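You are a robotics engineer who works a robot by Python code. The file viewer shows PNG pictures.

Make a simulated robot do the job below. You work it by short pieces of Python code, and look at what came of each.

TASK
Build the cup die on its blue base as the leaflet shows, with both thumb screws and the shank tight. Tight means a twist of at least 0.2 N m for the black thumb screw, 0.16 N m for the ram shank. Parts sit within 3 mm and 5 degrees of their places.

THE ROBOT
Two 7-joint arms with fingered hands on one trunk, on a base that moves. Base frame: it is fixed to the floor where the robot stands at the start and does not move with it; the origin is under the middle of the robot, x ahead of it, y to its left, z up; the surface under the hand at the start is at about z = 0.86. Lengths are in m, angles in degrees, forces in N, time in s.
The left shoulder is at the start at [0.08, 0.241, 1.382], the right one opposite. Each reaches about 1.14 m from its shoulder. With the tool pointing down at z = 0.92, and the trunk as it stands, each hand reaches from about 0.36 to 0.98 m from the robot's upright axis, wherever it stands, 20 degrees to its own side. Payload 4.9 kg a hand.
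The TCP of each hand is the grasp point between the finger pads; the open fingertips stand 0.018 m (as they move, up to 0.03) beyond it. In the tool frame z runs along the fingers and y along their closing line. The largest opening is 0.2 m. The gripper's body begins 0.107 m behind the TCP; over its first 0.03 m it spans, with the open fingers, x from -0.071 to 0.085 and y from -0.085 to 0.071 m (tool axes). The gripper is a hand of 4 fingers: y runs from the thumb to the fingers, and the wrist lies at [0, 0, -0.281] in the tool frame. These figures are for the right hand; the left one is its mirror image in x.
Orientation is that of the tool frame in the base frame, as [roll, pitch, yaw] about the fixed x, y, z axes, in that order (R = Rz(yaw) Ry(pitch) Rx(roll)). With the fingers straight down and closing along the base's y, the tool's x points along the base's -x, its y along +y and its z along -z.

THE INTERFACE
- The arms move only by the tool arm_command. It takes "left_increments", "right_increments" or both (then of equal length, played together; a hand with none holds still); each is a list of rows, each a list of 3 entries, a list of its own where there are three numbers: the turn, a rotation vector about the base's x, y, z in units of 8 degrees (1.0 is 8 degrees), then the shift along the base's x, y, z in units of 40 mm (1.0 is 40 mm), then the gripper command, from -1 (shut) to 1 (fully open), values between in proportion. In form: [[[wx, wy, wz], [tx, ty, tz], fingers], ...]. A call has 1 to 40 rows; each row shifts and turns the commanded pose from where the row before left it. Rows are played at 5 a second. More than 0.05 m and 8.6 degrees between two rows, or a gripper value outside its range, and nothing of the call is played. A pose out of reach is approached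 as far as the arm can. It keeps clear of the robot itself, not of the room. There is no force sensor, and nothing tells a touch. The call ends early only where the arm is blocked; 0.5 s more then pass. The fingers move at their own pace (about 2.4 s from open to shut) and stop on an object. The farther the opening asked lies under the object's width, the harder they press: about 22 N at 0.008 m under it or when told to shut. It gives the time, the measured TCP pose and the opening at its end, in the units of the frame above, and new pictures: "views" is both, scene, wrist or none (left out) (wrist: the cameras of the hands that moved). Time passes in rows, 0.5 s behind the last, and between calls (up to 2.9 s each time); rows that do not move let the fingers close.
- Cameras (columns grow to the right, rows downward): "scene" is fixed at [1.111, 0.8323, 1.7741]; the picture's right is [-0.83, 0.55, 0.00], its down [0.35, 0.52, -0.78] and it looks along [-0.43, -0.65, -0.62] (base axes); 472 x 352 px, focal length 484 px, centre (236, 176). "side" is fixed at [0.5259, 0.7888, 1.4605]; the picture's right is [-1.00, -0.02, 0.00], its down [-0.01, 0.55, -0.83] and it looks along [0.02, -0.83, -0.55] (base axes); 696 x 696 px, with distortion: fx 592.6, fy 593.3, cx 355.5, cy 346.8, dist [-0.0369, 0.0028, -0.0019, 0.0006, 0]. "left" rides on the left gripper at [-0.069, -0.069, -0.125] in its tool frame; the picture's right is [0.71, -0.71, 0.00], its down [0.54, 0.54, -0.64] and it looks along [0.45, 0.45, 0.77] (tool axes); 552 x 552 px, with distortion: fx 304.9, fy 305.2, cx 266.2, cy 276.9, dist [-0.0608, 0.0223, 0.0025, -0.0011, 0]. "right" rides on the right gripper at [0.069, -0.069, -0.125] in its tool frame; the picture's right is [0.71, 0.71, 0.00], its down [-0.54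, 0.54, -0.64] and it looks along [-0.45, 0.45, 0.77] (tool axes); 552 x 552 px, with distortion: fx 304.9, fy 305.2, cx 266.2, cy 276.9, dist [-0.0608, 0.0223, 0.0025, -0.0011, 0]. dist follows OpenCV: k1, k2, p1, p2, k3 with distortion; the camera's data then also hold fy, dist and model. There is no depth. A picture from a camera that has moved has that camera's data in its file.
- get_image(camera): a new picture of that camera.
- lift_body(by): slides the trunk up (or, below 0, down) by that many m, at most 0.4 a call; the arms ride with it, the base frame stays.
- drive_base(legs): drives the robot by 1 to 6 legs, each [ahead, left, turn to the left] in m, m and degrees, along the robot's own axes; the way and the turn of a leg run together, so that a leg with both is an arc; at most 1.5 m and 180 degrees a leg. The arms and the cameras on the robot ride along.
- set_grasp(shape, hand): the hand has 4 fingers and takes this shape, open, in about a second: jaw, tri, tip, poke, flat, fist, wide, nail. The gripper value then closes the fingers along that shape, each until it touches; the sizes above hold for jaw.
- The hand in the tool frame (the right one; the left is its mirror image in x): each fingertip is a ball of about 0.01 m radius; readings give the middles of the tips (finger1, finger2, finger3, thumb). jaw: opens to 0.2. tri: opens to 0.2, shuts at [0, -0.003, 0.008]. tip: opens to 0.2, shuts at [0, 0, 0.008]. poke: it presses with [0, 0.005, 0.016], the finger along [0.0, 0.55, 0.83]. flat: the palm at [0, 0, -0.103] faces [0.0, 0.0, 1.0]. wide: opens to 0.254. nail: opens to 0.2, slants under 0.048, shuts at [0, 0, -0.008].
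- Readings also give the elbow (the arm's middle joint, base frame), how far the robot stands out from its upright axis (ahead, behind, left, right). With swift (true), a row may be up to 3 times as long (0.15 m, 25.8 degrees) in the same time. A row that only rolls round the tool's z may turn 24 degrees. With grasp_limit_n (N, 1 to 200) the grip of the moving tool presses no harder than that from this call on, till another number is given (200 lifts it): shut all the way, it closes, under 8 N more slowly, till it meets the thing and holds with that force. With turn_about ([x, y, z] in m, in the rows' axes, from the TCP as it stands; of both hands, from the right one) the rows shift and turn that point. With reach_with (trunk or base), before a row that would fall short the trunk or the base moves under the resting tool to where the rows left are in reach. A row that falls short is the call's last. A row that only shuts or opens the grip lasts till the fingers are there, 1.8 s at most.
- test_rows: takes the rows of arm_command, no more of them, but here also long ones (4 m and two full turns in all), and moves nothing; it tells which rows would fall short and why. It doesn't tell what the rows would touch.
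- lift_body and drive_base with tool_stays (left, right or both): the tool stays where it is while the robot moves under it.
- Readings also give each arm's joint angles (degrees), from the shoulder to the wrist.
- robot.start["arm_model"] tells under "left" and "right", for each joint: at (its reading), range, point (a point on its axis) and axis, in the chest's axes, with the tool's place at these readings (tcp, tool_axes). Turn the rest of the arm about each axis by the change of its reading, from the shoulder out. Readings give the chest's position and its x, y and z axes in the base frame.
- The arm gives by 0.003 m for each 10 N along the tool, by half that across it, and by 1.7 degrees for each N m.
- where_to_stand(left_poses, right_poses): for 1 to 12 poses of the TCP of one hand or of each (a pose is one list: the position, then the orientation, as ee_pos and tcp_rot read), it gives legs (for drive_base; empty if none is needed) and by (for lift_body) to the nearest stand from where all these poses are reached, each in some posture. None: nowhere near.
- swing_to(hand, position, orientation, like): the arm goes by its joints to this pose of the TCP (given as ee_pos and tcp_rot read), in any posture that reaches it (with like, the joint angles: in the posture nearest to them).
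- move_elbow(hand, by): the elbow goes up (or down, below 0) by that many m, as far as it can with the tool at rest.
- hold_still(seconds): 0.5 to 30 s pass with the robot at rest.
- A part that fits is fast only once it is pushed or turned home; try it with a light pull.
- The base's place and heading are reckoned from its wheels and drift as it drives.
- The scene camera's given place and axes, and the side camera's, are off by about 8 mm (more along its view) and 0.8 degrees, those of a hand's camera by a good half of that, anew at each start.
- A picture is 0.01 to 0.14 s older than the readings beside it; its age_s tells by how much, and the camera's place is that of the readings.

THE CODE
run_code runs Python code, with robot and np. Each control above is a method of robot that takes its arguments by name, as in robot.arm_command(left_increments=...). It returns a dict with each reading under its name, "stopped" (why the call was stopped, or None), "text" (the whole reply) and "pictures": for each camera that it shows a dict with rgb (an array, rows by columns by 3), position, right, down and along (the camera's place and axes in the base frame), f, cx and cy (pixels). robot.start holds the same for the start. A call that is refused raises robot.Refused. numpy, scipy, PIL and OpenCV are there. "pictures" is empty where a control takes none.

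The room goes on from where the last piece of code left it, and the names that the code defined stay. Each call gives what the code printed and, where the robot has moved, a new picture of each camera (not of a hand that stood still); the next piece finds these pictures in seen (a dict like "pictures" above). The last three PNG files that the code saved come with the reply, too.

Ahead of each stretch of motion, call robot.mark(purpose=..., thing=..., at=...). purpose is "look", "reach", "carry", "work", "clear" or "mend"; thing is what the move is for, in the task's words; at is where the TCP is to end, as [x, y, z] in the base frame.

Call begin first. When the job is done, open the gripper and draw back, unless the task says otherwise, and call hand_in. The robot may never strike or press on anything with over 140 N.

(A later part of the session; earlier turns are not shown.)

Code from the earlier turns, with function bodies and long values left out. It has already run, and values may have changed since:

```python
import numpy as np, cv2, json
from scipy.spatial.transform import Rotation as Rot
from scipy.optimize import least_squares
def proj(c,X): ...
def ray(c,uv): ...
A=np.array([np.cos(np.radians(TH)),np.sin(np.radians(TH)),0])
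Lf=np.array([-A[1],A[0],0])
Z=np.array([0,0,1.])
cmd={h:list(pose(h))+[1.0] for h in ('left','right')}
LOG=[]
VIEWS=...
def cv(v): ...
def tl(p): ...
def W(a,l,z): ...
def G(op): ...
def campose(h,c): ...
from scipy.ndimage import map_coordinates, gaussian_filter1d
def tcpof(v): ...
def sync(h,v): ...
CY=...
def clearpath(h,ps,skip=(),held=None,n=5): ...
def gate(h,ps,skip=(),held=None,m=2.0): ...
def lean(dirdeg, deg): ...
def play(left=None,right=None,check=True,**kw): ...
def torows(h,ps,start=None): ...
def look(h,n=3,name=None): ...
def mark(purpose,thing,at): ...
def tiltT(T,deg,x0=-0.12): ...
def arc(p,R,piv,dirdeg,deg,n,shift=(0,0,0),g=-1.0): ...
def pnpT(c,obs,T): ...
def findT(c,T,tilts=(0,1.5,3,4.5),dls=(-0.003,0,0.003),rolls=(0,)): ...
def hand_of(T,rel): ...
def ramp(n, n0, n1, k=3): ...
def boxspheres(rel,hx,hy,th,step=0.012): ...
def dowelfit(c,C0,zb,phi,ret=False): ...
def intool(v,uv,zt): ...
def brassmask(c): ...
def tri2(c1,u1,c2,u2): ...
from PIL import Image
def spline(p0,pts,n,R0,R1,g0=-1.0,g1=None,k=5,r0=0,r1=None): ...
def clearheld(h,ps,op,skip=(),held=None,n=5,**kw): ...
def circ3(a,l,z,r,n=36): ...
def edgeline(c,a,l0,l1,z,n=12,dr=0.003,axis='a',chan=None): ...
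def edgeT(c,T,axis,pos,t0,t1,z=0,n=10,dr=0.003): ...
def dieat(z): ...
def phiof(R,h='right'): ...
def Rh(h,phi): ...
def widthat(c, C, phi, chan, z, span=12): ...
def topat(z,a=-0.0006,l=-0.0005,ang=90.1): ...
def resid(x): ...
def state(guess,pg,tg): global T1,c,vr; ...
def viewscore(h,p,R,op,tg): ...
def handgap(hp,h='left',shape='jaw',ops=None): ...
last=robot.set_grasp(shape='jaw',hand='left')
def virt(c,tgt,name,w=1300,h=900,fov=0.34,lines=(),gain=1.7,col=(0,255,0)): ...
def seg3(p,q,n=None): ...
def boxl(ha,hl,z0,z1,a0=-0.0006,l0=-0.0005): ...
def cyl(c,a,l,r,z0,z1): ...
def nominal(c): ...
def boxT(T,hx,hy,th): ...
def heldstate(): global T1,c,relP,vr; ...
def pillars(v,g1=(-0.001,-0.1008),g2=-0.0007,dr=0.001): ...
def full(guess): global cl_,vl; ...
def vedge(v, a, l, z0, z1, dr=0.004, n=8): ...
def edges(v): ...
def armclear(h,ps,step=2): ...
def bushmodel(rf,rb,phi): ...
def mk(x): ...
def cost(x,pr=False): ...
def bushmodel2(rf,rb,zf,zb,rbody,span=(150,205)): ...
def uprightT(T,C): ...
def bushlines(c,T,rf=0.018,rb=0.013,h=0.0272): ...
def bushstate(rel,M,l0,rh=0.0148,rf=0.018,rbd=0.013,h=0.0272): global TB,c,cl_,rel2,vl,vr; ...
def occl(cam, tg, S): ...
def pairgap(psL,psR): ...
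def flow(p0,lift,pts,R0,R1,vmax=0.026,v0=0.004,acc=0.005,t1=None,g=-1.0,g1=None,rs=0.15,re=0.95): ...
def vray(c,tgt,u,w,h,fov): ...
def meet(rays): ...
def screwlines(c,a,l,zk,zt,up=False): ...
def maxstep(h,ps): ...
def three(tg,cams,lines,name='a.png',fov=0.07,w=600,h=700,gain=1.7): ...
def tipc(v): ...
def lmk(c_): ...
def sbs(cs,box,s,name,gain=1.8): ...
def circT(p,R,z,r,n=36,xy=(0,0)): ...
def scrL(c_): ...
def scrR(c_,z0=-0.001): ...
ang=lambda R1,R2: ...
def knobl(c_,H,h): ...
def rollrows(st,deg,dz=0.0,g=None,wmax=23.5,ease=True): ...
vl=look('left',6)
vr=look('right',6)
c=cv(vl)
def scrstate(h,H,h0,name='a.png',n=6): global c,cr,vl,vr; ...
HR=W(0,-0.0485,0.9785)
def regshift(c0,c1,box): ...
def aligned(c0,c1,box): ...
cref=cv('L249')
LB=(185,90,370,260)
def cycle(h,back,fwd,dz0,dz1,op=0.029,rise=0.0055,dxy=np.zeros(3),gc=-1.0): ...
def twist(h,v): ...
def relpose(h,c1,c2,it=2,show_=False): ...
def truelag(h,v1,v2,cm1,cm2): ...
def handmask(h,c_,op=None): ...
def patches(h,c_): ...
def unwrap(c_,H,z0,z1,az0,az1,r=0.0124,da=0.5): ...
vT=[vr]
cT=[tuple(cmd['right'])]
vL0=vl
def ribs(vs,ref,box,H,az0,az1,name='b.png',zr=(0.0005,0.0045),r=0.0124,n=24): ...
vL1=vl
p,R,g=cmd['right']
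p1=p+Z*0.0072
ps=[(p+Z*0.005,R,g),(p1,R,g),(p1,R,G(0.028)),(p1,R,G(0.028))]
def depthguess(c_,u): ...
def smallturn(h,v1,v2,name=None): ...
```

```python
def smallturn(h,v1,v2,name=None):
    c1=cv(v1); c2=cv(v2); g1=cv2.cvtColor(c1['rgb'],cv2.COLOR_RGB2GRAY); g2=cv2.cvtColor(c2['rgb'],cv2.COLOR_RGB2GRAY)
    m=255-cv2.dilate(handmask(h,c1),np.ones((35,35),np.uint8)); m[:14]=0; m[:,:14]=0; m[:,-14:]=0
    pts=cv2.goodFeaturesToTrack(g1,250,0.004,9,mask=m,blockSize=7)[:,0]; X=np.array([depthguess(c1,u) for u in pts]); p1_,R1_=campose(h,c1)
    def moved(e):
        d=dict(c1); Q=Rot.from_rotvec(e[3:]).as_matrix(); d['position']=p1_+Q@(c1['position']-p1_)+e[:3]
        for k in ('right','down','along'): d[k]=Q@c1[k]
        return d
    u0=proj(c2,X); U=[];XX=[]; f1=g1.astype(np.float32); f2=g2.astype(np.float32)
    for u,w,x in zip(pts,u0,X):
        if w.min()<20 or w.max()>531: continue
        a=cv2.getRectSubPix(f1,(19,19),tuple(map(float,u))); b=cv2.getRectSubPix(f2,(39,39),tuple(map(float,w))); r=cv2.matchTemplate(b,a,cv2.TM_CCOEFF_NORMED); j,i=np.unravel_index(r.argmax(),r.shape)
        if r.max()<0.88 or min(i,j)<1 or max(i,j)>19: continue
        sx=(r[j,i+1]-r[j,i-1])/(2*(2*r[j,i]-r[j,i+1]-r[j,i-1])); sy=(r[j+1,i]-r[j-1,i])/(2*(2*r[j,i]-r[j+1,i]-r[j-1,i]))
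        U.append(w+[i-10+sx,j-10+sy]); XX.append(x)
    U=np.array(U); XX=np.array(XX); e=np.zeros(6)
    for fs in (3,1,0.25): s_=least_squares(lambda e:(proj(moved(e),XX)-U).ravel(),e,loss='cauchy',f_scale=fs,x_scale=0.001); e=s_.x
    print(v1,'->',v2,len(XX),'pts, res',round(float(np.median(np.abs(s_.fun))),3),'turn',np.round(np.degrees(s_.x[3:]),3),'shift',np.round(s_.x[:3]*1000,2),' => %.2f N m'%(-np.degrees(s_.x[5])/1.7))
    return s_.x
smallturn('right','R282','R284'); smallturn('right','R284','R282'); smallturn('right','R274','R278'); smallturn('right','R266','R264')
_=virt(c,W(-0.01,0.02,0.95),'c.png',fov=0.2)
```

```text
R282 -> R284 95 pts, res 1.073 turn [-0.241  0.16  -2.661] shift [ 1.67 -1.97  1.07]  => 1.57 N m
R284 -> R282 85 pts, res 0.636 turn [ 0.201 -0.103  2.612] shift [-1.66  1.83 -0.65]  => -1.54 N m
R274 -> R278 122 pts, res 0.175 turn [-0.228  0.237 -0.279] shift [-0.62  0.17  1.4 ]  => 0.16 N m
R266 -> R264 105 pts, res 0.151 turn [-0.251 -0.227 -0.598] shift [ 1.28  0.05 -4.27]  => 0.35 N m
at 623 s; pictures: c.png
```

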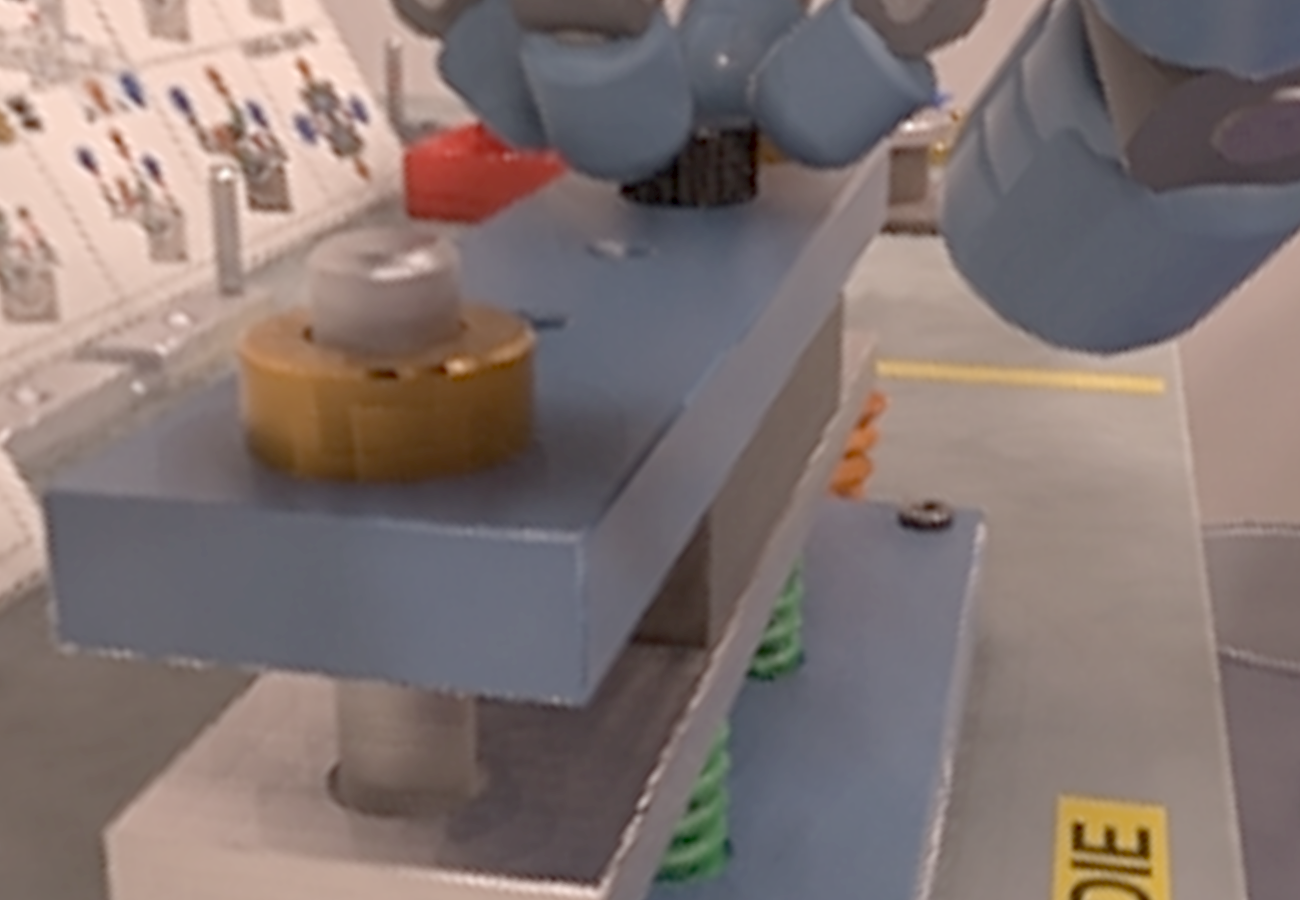

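```python
for r in LOG[-9:]:
    print(r['time'],r['right_ee_pos'],r['right_tcp_rot'],r['right_joint angles'],r['stopped'])
for v in ('R278','R280','R282','R284'):
    c_=VIEWS[v][1]; print(v,round(phiof(campose('right',c_)[1],'right'),2),c_.get('age_s'))
a=cv('R282')['rgb']; b=cv('R284')['rgb']
Image.fromarray(np.clip(np.dstack([a.mean(2),b.mean(2),b.mean(2)])*2.5,0,255).astype(np.uint8)).resize((1104,1104)).save('a.png')
```

```text
613.4 [0.4264, -0.0179, 0.9981] [-179.9, 0.0, 43.9] [48.8, 54.7, -115.8, 130.7, 47.5, -96.2, 112.4] None
614.8 [0.427, -0.0165, 0.9977] [-179.9, 0.0, 43.9] [48.7, 54.6, -115.7, 130.4, 47.5, -96.1, 112.2] None
615.6 [0.427, -0.0168, 0.9976] [179.8, 0.2, 30.0] [50.8, 50.7, -114.7, 130.3, 45.3, -99.6, 123.0] None
616.5 [0.4283, -0.0166, 1.0012] [179.9, 0.0, 16.9] [52.5, 47.7, -113.5, 130.5, 43.8, -102.3, 133.2] None
617.4 [0.4287, -0.0147, 1.0075] [179.8, 0.1, 16.7] [50.4, 50.9, -113.7, 131.3, 46.0, -100.6, 136.8] None
618.7 [0.4276, -0.0164, 1.0029] [179.9, 0.1, 16.7] [50.7, 50.8, -114.1, 130.8, 45.7, -100.1, 136.4] None
620.0 [0.4271, -0.0158, 1.0038] [179.8, 0.0, -9.1] [54.7, 43.9, -112.7, 130.9, 41.5, -105.6, 156.2] None
621.2 [0.4272, -0.0166, 1.0028] [-179.7, 0.4, -32.3] [59.5, 36.6, -111.6, 130.6, 36.8, -110.6, 172.3] None
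622.5 [0.4283, -0.0169, 1.0044] [180.0, 0.3, -33.3] [59.9, 35.8, -111.5, 130.8, 36.0, -111.6, 172.6] None
R278 -93.71 0.112
R280 -119.46 0.125
R282 -142.7 0.114
R284 -143.75 0.11
at 623 s; pictures: a.png
```

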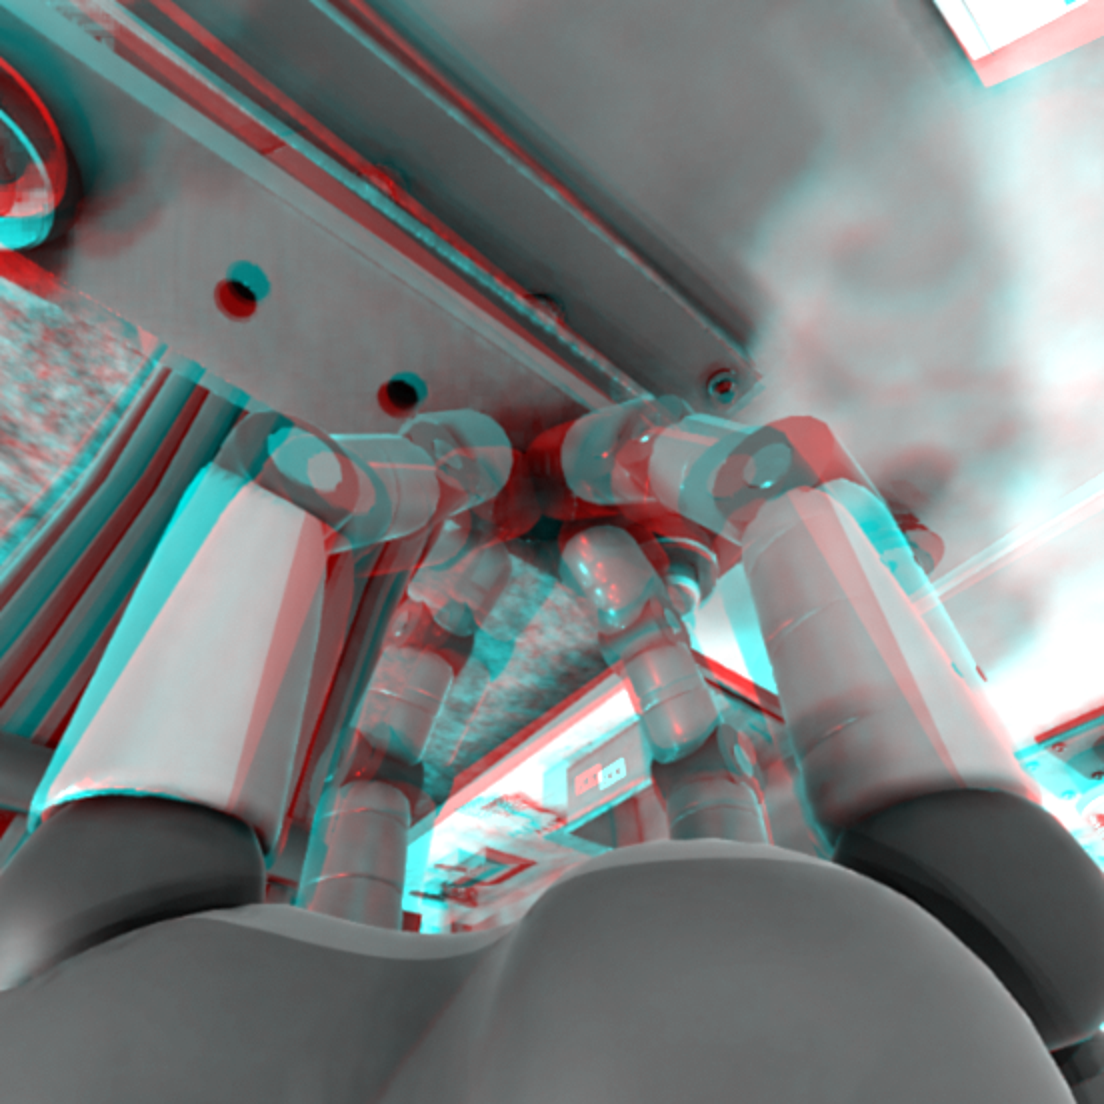

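```python
print(LOG[-2]['text'][:900]); print('---'); print(LOG[-1]['text'][:300])
print({k:v for k,v in LOG[-2].items() if k not in ('text','pictures') and not k.startswith('left')})
```

```text
time: 621.2
left_ee_pos: [0.5153, 0.1617, 0.995]
left_tcp_rot: [129.4, 14.4, -16.4]
left_opening: 0.1373
left_shape: jaw
left_fingertips: [[-0.0787, 0.0005, 0.0084], [-0.0004, 0.0787, 0.0079], [0.08, 0.0001, 0.0079], [-0.0005, -0.079, 0.0085]]
left_joint angles: [90.1, 55.7, -124.9, 117.5, 93.3, -56.1, -55.3]
left_elbow: [0.417, 0.705, 1.2666]
right_ee_pos: [0.4272, -0.0166, 1.0028]
right_tcp_rot: [-179.7, 0.4, -32.3]
right_opening: 0.0181
right_shape: jaw
right_fingertips: [[0.0143, -0.0048, 0.0054], [0.0081, 0.0156, 0.0057], [-0.0153, 0.0089, 0.0053], [-0.0009, -0.0118, 0.0037]]
right_joint angles: [59.5, 36.6, -111.6, 130.6, 36.8, -110.6, 172.3]
right_elbow: [0.1528, -0.3052, 1.1702]
right joints allow a turn about the tool's z of: [0.0, -360.0]
trunk travel left (down, up): [-0.555, 0.285]
robot x, y, heading: [0.0911, 0.1926, -21.6]
stands out: [0.52, 0.3, 0.691, 0.525]
chest positi
---
time: 622.5
left_ee_pos: [0.5158, 0.1615, 0.9951]
left_tcp_rot: [129.4, 14.5, -16.4]
left_opening: 0.1373
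left_shape: jaw
left_fingertips: [[-0.0787, 0.0005, 0.0084], [-0.0004, 0.0787, 0.0079], [0.08, 0.0001, 0.0079], [-0.0005, -0.079, 0.0085]]
left_joint angles: [90.2, 55.8, -125.0, 117.7, 93.2, -5
{'stopped': None, 'time': 621.2, 'right_ee_pos': [0.4272, -0.0166, 1.0028], 'right_tcp_rot': [-179.7, 0.4, -32.3], 'right_opening': 0.0181, 'right_shape': 'jaw', 'right_fingertips': [[0.0143, -0.0048, 0.0054], [0.0081, 0.0156, 0.0057], [-0.0153, 0.0089, 0.0053], [-0.0009, -0.0118, 0.0037]], 'right_joint angles': [59.5, 36.6, -111.6, 130.6, 36.8, -110.6, 172.3], 'right_elbow': [0.1528, -0.3052, 1.1702], "right joints allow a turn about the tool's z of": [0.0, -360.0], 'trunk travel left (down, up)': [-0.555, 0.285], 'robot x, y, heading': [0.0911, 0.1926, -21.6], 'stands out': [0.52, 0.3, 0.691, 0.525], 'chest position': [0.0927, 0.1939, 1.5365], 'chest axes': [[0.9294, -0.369, -0.0013], [0.369, 0.9294, -0.0011], [0.0016, 0.0006, 1.0]]}
at 623 s; pictures: none, as the robot has not moved
```

```python
CY['kR']=(0.0,-0.0485,0.0125,0.9785,0.9905); CY['k2']=(0.0198,0.2441,0.0125,0.8605,0.9058)
sync('left',vl); sync('right',vr)
p,R,g=cmd['left']; p2,R2,g2=cmd['right']
pk=W(0.0198,0.2441,0.934); Rk=Rh('left',-45)
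psL=flow(p,0,[W(0.008,0.19,0.998),W(0.016,0.235,0.97),pk],R,Rk,vmax=0.014,g=g,g1=G(0.044),rs=0.0,re=0.85)
print(len(psL),maxstep('left',psL),clearpath('left',psL,(),None))
# right: rise and draw to the front right while unwinding, then lean into the waiting pose
pm=W(-0.06,-0.125,1.045); rr=rollrows((p2,R2,g2),-150,wmax=22); n=len(rr)
line=flow(p2,0.02,[W(-0.015,-0.07,1.04),pm],R2,R2,vmax=0.016); tt=np.linspace(0,len(line)-1,n+1)[1:]
P_=np.array([x[0] for x in line]); psR=[(p2+Z*0.006,R2,g2)]+[(np.array([np.interp(t,np.arange(len(P_)),P_[:,j]) for j in range(3)])+Z*0.006*(1-i/n),x[1],g2) for i,(t,x) in enumerate(zip(tt,rr))]
pRo=W(-0.114,-0.157,0.972); RRo=lean(-79,44)@Rh('right',47)
psR+=flow(psR[-1][0],0,[W(-0.097,-0.15,1.015),pRo],psR[-1][1],RRo,vmax=0.011,v0=0.008,g=g2,g1=G(0.1),rs=0.0,re=1.0)
print(len(psR),[round(ang(a[1],b[1]),1) for a,b in zip([cmd['right']]+psR,psR)],clearpath('right',psR,(),None))
N=max(len(psL),len(psR)); psL+=[psL[-1]]*(N-len(psL)); print(min(pairgap(psL,psR)))
print(robot.test_rows(left_increments=torows('left',psL),right_increments=torows('right',psR))['text'])
```

```text
12 (np.float64(13.3), np.float64(7.8)) [(17.6, 'k2'), (26.5, 'tray'), (29.0, 'pL'), (29.2, 'shank'), (29.3, 'B2s')]
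21 [np.float64(0.0), np.float64(7.6), np.float64(15.2), np.float64(20.9), np.float64(20.9), np.float64(20.9), np.float64(20.9), np.float64(20.9), np.float64(15.2), np.float64(7.6), np.float64(2.5), np.float64(4.7), np.float64(5.9), np.float64(6.7), np.float64(7.1), np.float64(7.3), np.float64(7.0), np.float64(6.5), np.float64(5.6), np.float64(4.4), np.float64(1.5)] [(3.0, 'kR'), (3.6, 'B1s'), (4.8, 'pR'), (9.6, 'topp'), (29.7, 'die')]
60
right hand would fall short: row 13, 14, 15 (row 13: joint 4 at its end (1 is at the shoulder); short by 0.011 m and 6.0 degrees; another posture of the arm reaches the last pose; with reach_with the robot looks for a place from which the rows are in reach)
left fingertips at the last pose, as now bent (base frame): [[0.495, 0.274, 0.926], [0.534, 0.169, 0.926], [0.64, 0.208, 0.926], [0.6, 0.313, 0.926]]
right fingertips at the last pose, as now bent (base frame): [[0.258, -0.053, 0.969], [0.288, -0.045, 0.982], [0.303, -0.069, 0.963], [0.273, -0.077, 0.949]]
at 623 s; pictures: scene, side
```

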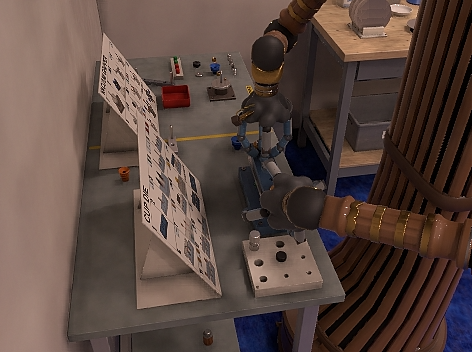

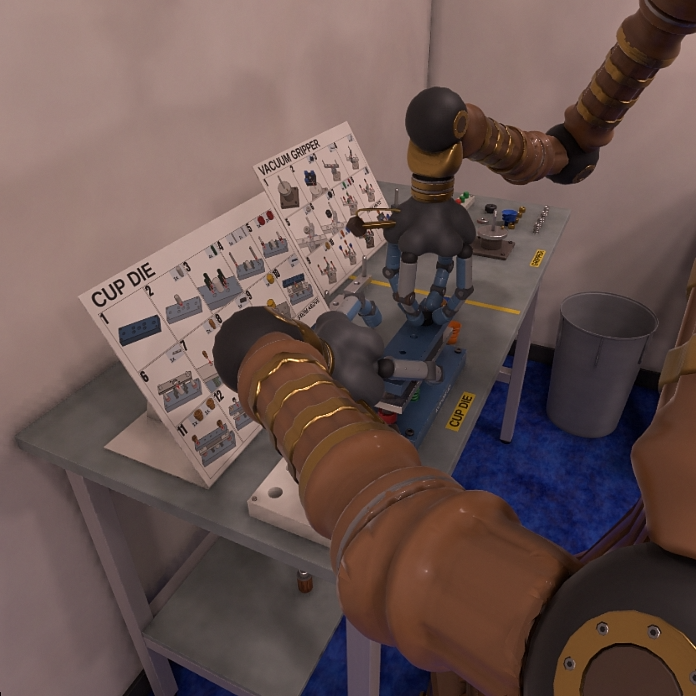

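```python
pm=W(-0.015,-0.058,1.04); rr=rollrows((p2,R2,g2),-165,wmax=23); n=len(rr)
tt=np.linspace(0,1,n+1)[1:]; p2u=p2+Z*0.007
psR=[(p2u,R2,g2)]+[(p2u+(pm-p2u)*np.array([t*t,t*t,min(1,t*1.5)]),x[1],g2) for t,x in zip(tt,rr)]
psR+=flow(psR[-1][0],0,[W(-0.05,-0.095,1.04),W(-0.094,-0.142,1.013),pRo],psR[-1][1],RRo,vmax=0.015,v0=0.007,g=g2,g1=G(0.1),rs=0.0,re=0.95)
print(len(psR),[round(float(ang(a[1],b[1])),1) for a,b in zip([cmd['right']]+psR,psR)],clearpath('right',psR,(),None))
psL=flow(p,0,[W(0.008,0.19,0.998),W(0.016,0.235,0.97),pk],R,Rk,vmax=0.014,g=g,g1=G(0.044),rs=0.0,re=0.85)
N=max(len(psL),len(psR)); psL+=[psL[-1]]*(N-len(psL)); print(min(pairgap(psL,psR)))
print(robot.test_rows(left_increments=torows('left',psL),right_increments=torows('right',psR))['text'])
```

```text
24 [0.0, 7.1, 14.2, 20.4, 20.4, 20.4, 20.4, 20.4, 20.4, 14.2, 7.1, 1.2, 2.7, 4.3, 5.0, 5.5, 5.8, 5.8, 5.6, 5.2, 4.5, 3.6, 1.4, 0.0] [(3.3, 'kR'), (4.0, 'B1s'), (5.1, 'pR'), (10.1, 'topp'), (30.2, 'die')]
60
every row is in reach
left fingertips at the last pose, as now bent (base frame): [[0.495, 0.274, 0.926], [0.534, 0.169, 0.926], [0.64, 0.208, 0.926], [0.6, 0.313, 0.926]]
right fingertips at the last pose, as now bent (base frame): [[0.258, -0.053, 0.968], [0.288, -0.045, 0.982], [0.303, -0.069, 0.963], [0.273, -0.077, 0.949]]
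at 623 s; pictures: scene, side
```

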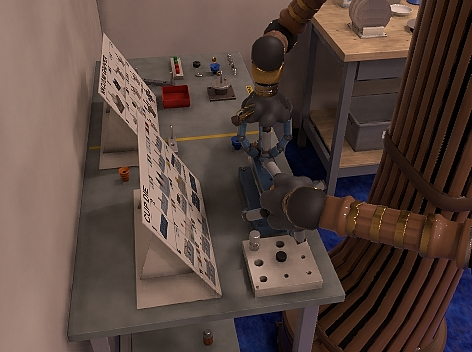

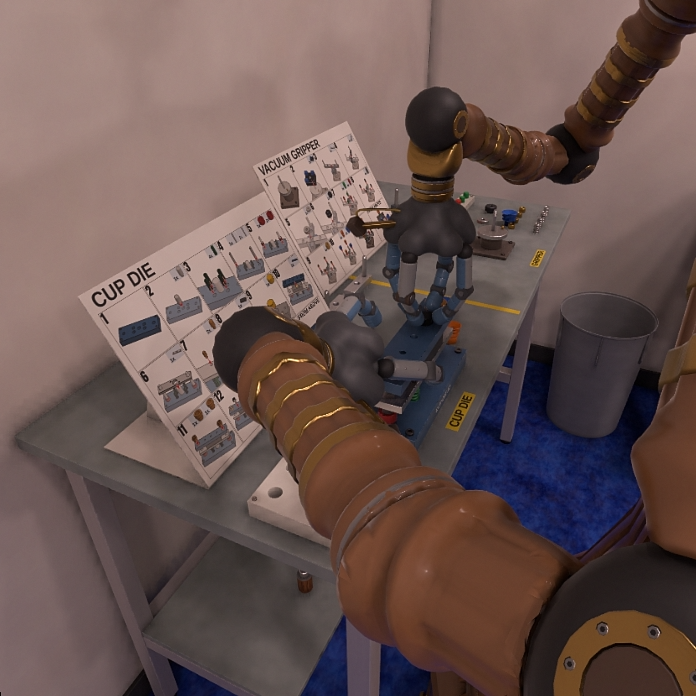

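```python
mark('reach','black thumb screw',W(0.0198,0.2441,0.907))
try:
    play(left=psL,right=psR)
    vl=look('left',6); vr=look('right',6); c=cv(vl); cr=cv(vr); print(tl(tcpof(vl)[0]))
    L=[circ3(0.0198,0.2441,0.9058,0.0125),circ3(0.0198,0.2441,0.8938,0.0125)]
    _=virt(c,W(0.0198,0.2441,0.9),'a.png',w=900,h=900,fov=0.08,lines=L)
    _=virt(cr,W(0,0,0.96),'b.png',fov=0.26)
except robot.Refused as e: print('refused',e)
```

```text
refused row 3 steps farther than a row can; nothing moved
at 623 s; pictures: scene, side
```

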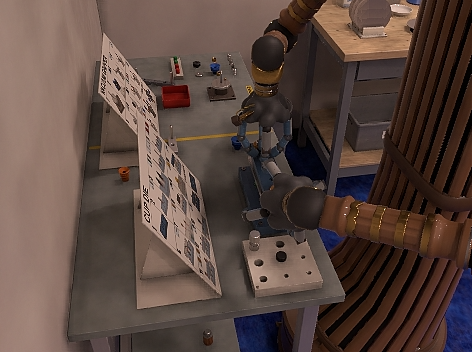

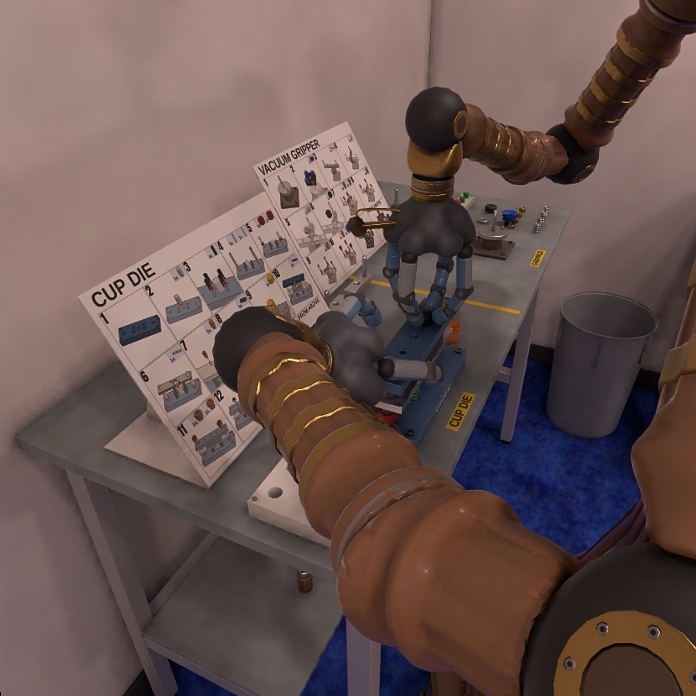

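```python
n=28; w=ramp(n,0,n,2); wl=ramp(n,13,n,3); ph0=phiof(R2,'right')
from scipy.interpolate import PchipInterpolator
kn=np.array([0,2,6,13,18,23,28]); Pk=np.array([p2,p2+Z*0.014,W(-0.003,-0.05,1.035),W(-0.018,-0.062,1.042),W(-0.052,-0.097,1.04),W(-0.095,-0.143,1.011),pRo])
Pn=PchipInterpolator(kn,Pk)(np.arange(1,n+1)); dR0=Rot.from_matrix(R2@Rh('right',ph0).T).as_rotvec()
psR=[(Pn[i],Rot.from_rotvec(dR0*(1-w[i])).as_matrix()@lean(-79,44*wl[i])@Rh('right',ph0+(47-ph0)*w[i]),g2+(G(0.1)-g2)*wl[i]) for i in range(n)]
print(maxstep('right',psR),clearpath('right',psR[1:],(),None))
psL=flow(p,0,[W(0.008,0.19,0.998),W(0.016,0.235,0.97),pk],R,Rk,vmax=0.014,g=g,g1=G(0.044),rs=0.0,re=0.85)
psL+=[psL[-1]]*(n-len(psL)); print(min(pairgap(psL,psR)))
assert maxstep('right',psR)[1]<8.55
play(left=psL,right=psR)
vl=look('left',6); vr=look('right',6); c=cv(vl); cr=cv(vr); print(tl(tcpof(vl)[0]))
L=[circ3(0.0198,0.2441,0.9058,0.0125),circ3(0.0198,0.2441,0.8938,0.0125)]
_=virt(c,W(0.0198,0.2441,0.9),'a.png',w=900,h=900,fov=0.08,lines=L)
_=virt(cr,W(0,0,0.96),'b.png',fov=0.26)
```

```text
(np.float64(15.9), np.float64(8.2)) [(5.9, 'kR'), (6.5, 'B1s'), (6.7, 'pR'), (13.7, 'topp'), (33.8, 'die')]
60
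t 629.4 stopped None
left pos [0.5662 0.2394 0.9345] err mm [ 0.  -2.   0.5] rot err [ 0.1  0.  -0.1] open 0.0443 q [64.6, 67.0, -127.4, 125.2, 48.6, -76.7, -19.5]
right pos [ 0.2772 -0.0667  0.9713] err mm [-0.8  1.5 -0.7] rot err [ 0.  -0.1 -0. ] open 0.0984 q [86.8, 76.9, -147.0, 130.1, 84.2, -31.1, -58.9]
L285 err mm [ 0.8 -2.3  1. ] rot [ 0.09  0.04 -0.11]
R286 err mm [-2.   0.7 -0.8] rot [ 0.06 -0.05 -0.02]
[0.0206 0.2418 0.935 ]
at 629 s; pictures: scene, right, left, side, a.png, b.png
```

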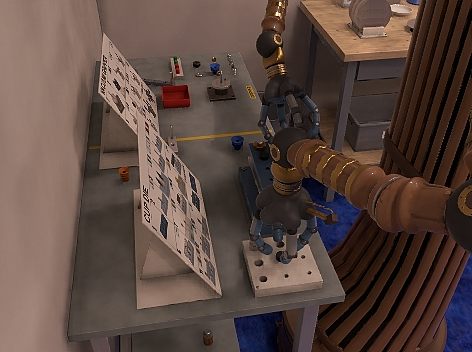

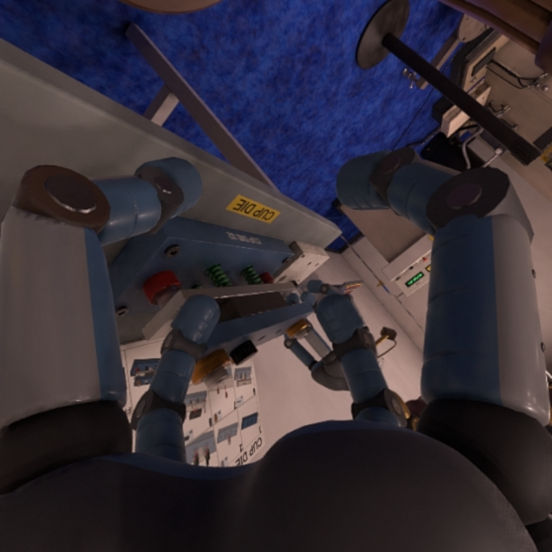

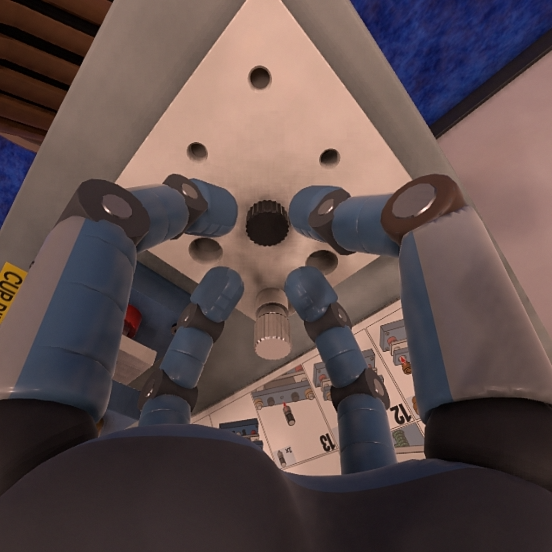

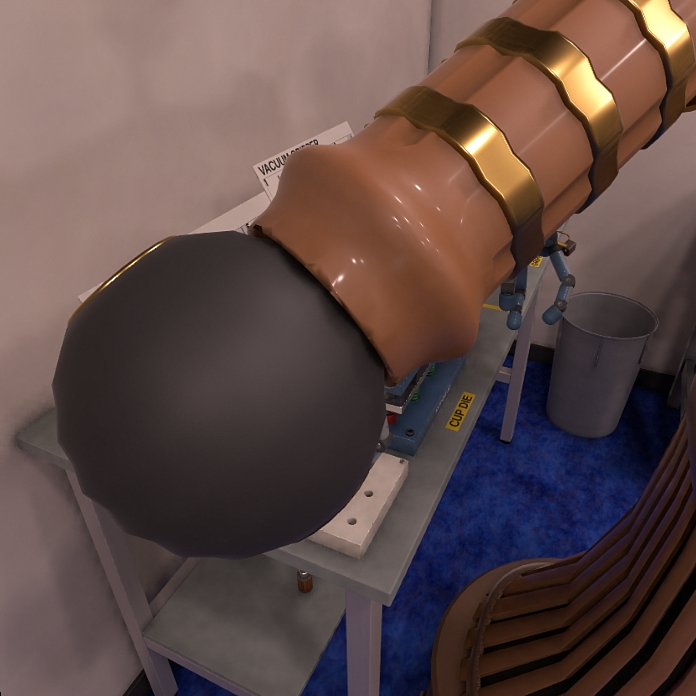

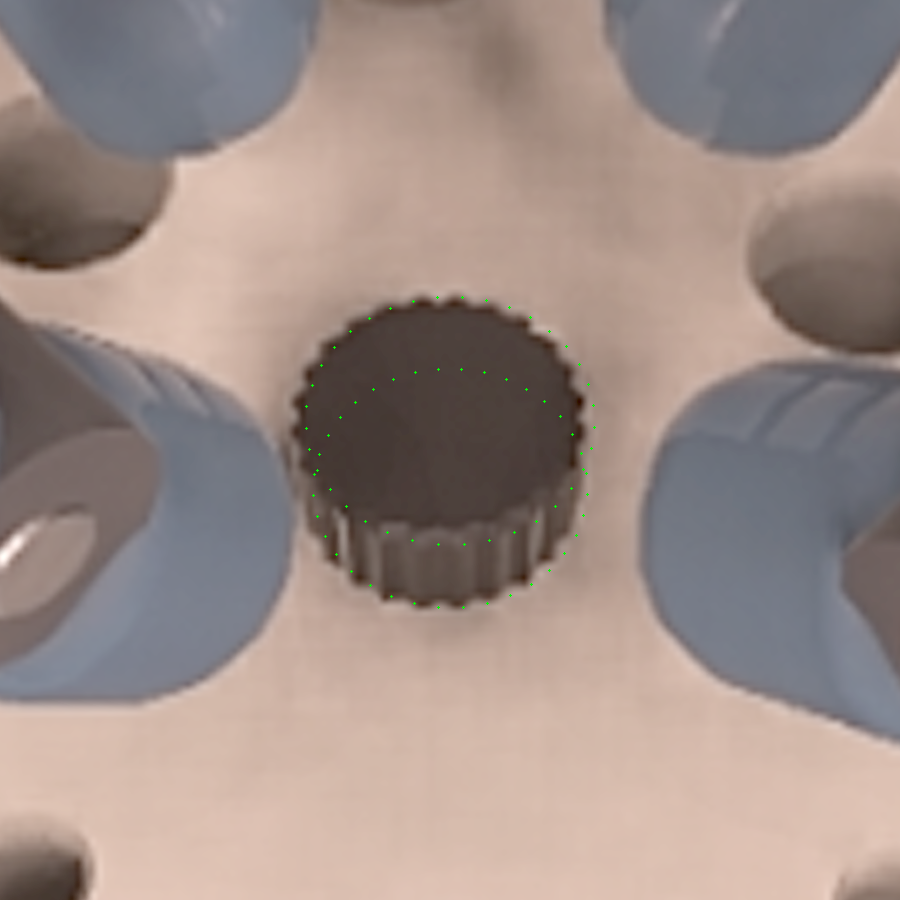

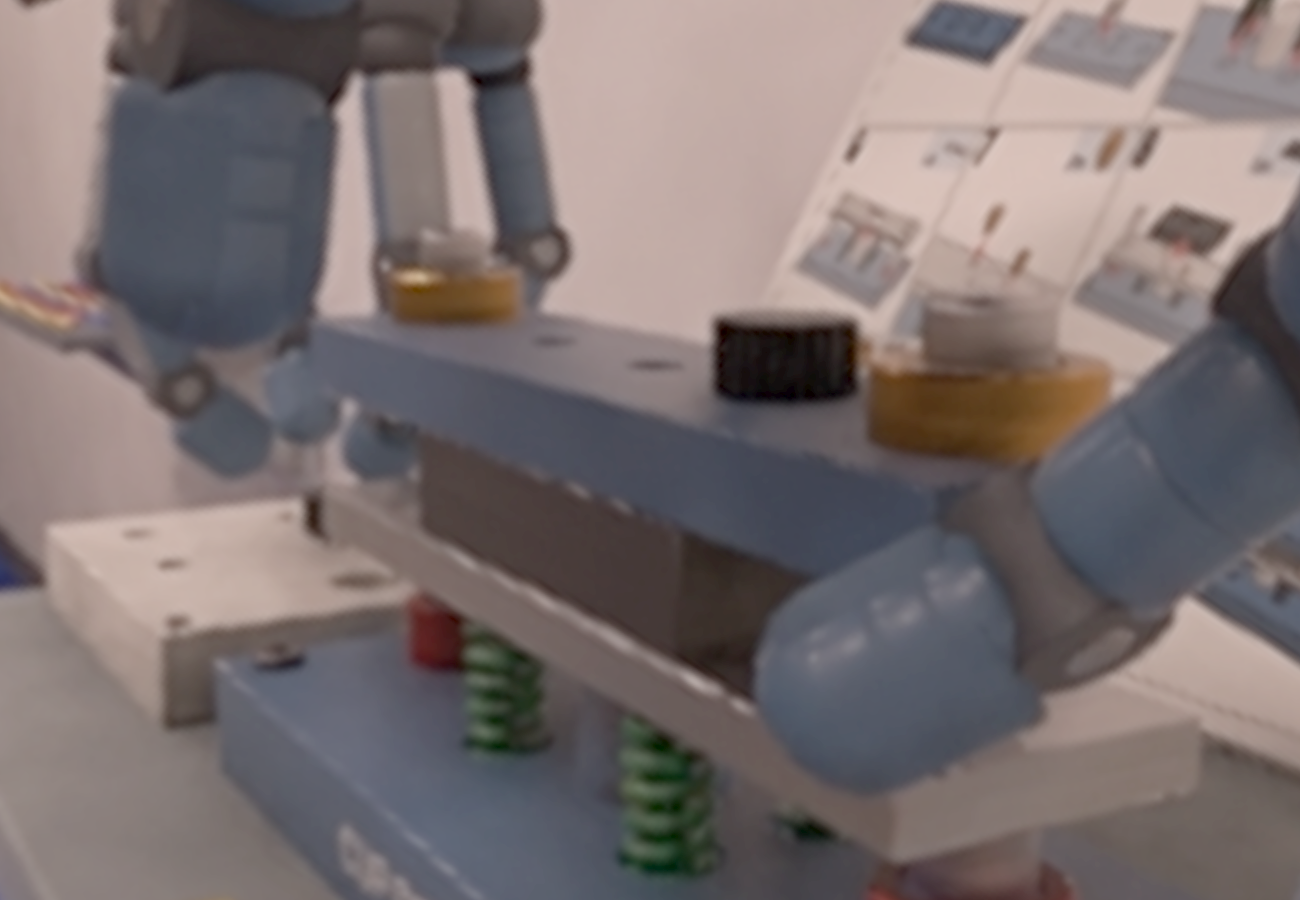

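```python
vK2=vl
sync('left',vl); p,R,g=cmd['left']
tg=W(0.0204,0.2447,0.9072)
ps=[(p+(tg-p)*np.array([w1,w1,w2]),Rh('left',-45),g+(G(0.036)-g)*w1) for w1,w2 in ((0.5,0.2),(1,0.52),(1,0.82),(1,1))]
gate('left',ps,skip=('tray',),m=2)
play(left=ps,quiet=True)
vl=look('left',6); c=cv(vl); print(tl(tcpof(vl)[0]),last['left_fingertips']); pl,Rl=tcpof(vl)
_=virt(c,pl+Rl[:,2]*0.005,'a.png',w=900,h=900,fov=0.07,lines=[circT(pl,Rl,0.0015,0.0125),circT(pl,Rl,0.0135,0.0125)])
```

```text
clear [(4.4, 'k2'), (27.1, 'shank'), (28.2, 'table'), (33.9, 'topp'), (46.7, 'B2s')]
L287 err mm [-1.8  0.3 -1.1] rot [ 0.11  0.02 -0.13]
[0.0186 0.245  0.9061] [[-0.0233, -0.0002, 0.0052], [0.0001, 0.0241, 0.0064], [0.0237, -0.0008, 0.0048], [-0.0001, -0.0252, 0.0059]]
at 631 s; pictures: scene, left, side, a.png
```

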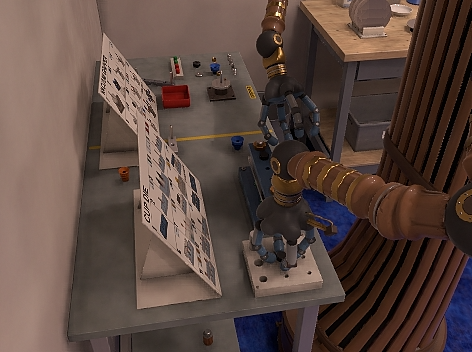

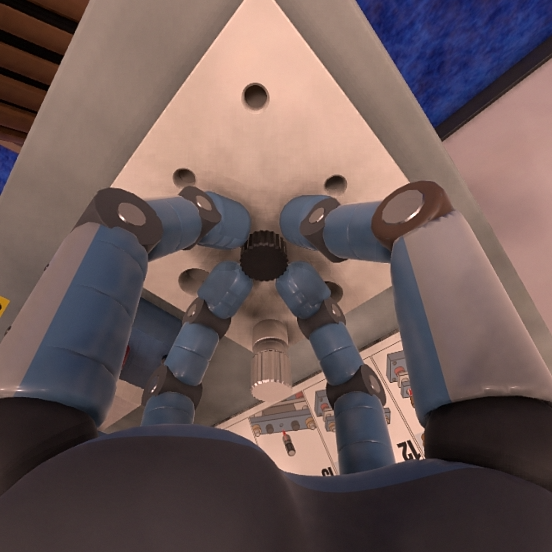

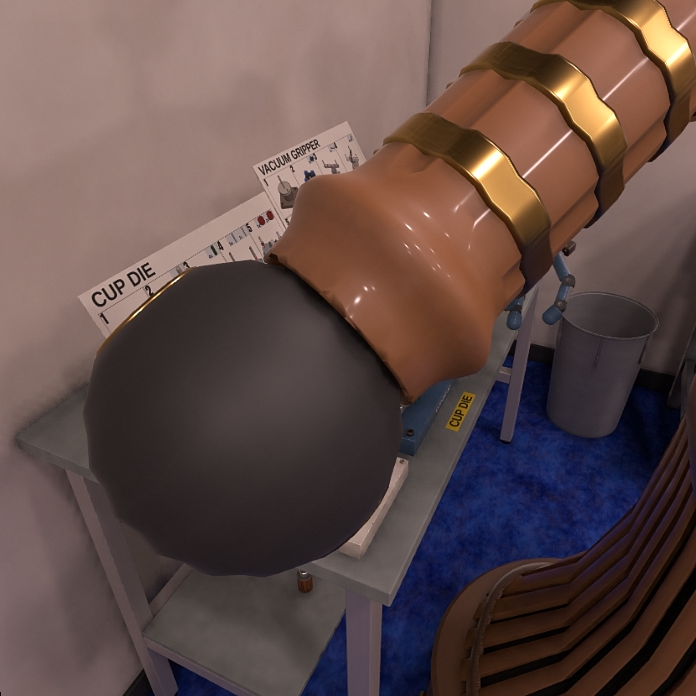

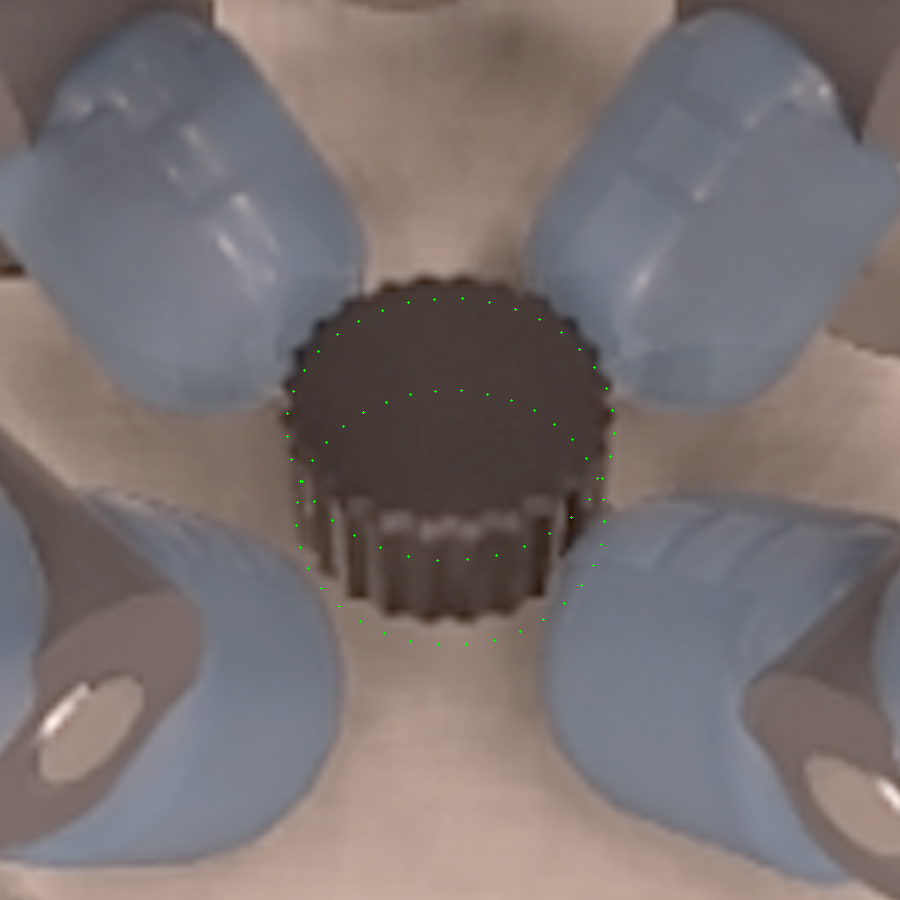

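```python
p,R,g=cmd['left']
p1=p+A*0.001+Lf*-0.0007+Z*0.002
play(left=[(p1,R,g),(p1,R,g),(p1,R,G(0.014)),(p1,R,G(0.014))],quiet=True,grasp_limit_n=10)
vl=look('left',6); c=cv(vl); print(tl(tcpof(vl)[0]),last['left_fingertips'],last['left_opening']); pl,Rl=tcpof(vl); cg0=c
_=virt(c,pl+Rl[:,2]*0.005,'a.png',w=900,h=900,fov=0.07,lines=[circT(pl,Rl,0.002,0.0125),circT(pl,Rl,0.014,0.0125)])
```

```text
L288 err mm [-1.3  1.1  0.4] rot [ 0.19 -0.   -0.09]
[0.0201 0.2451 0.9096] [[-0.0215, -0.0003, 0.0058], [-0.0005, 0.0184, 0.0064], [0.0203, -0.0004, 0.0061], [0.0001, -0.0216, 0.0063]] 0.0283
at 633 s; pictures: scene, left, side, a.png
```

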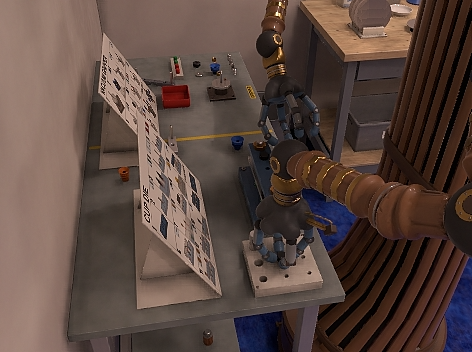

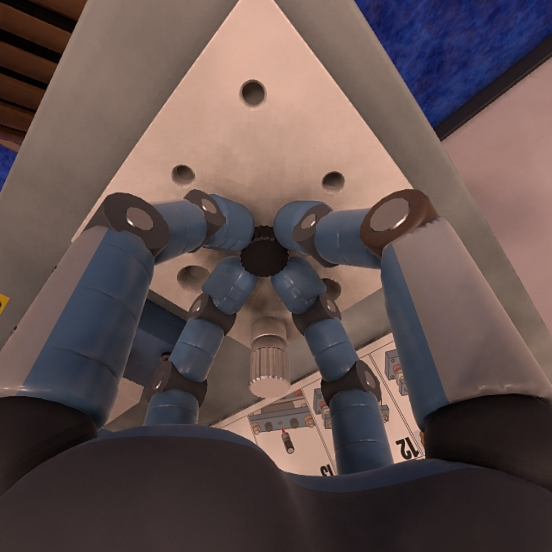

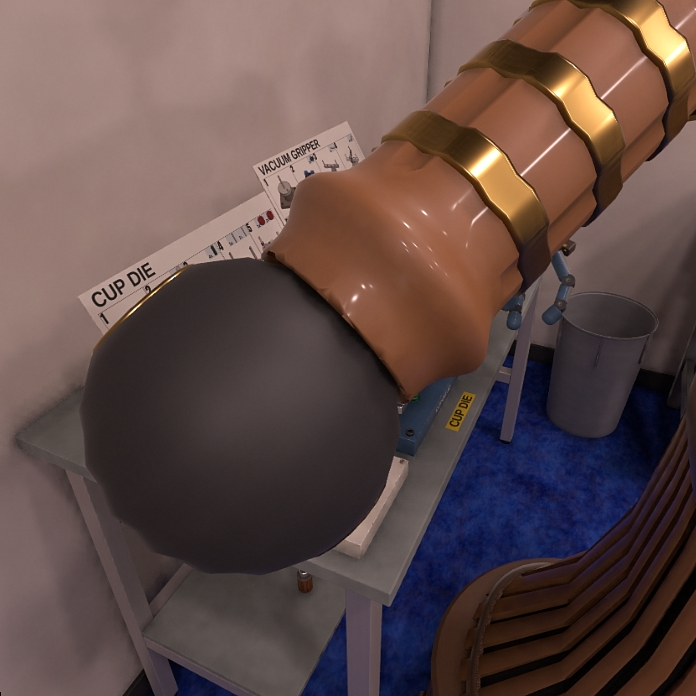

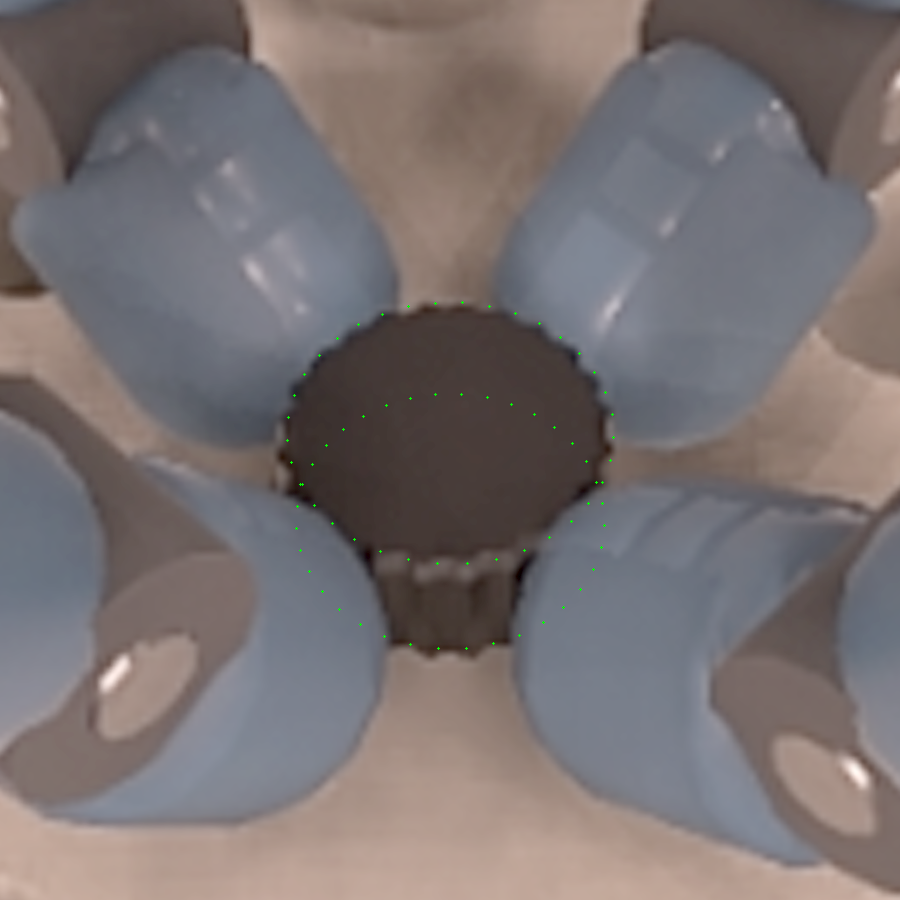

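```python
p,R,g=cmd['left']
mark('carry','black thumb screw',W(-0.001,0.045,1.005))
play(left=[(p+Z*d_,R,g) for d_ in (0.002,0.006,0.010,0.012)],quiet=True)
vl=look('left',6); c=cv(vl); print(tl(tcpof(vl)[0]),last['left_fingertips'],last['left_opening']); cg1=c
sbs((cg0,c),(228,205,302,295),9,'a.png',gain=2.0)
```

```text
L289 err mm [-1.6  0.9  0.7] rot [ 0.16  0.01 -0.11]
[0.0198 0.2449 0.9219] [[-0.0215, -0.0003, 0.0058], [-0.0005, 0.0184, 0.0064], [0.0203, -0.0004, 0.0061], [0.0001, -0.0216, 0.0063]] 0.0283
at 634 s; pictures: scene, left, side, a.png
```

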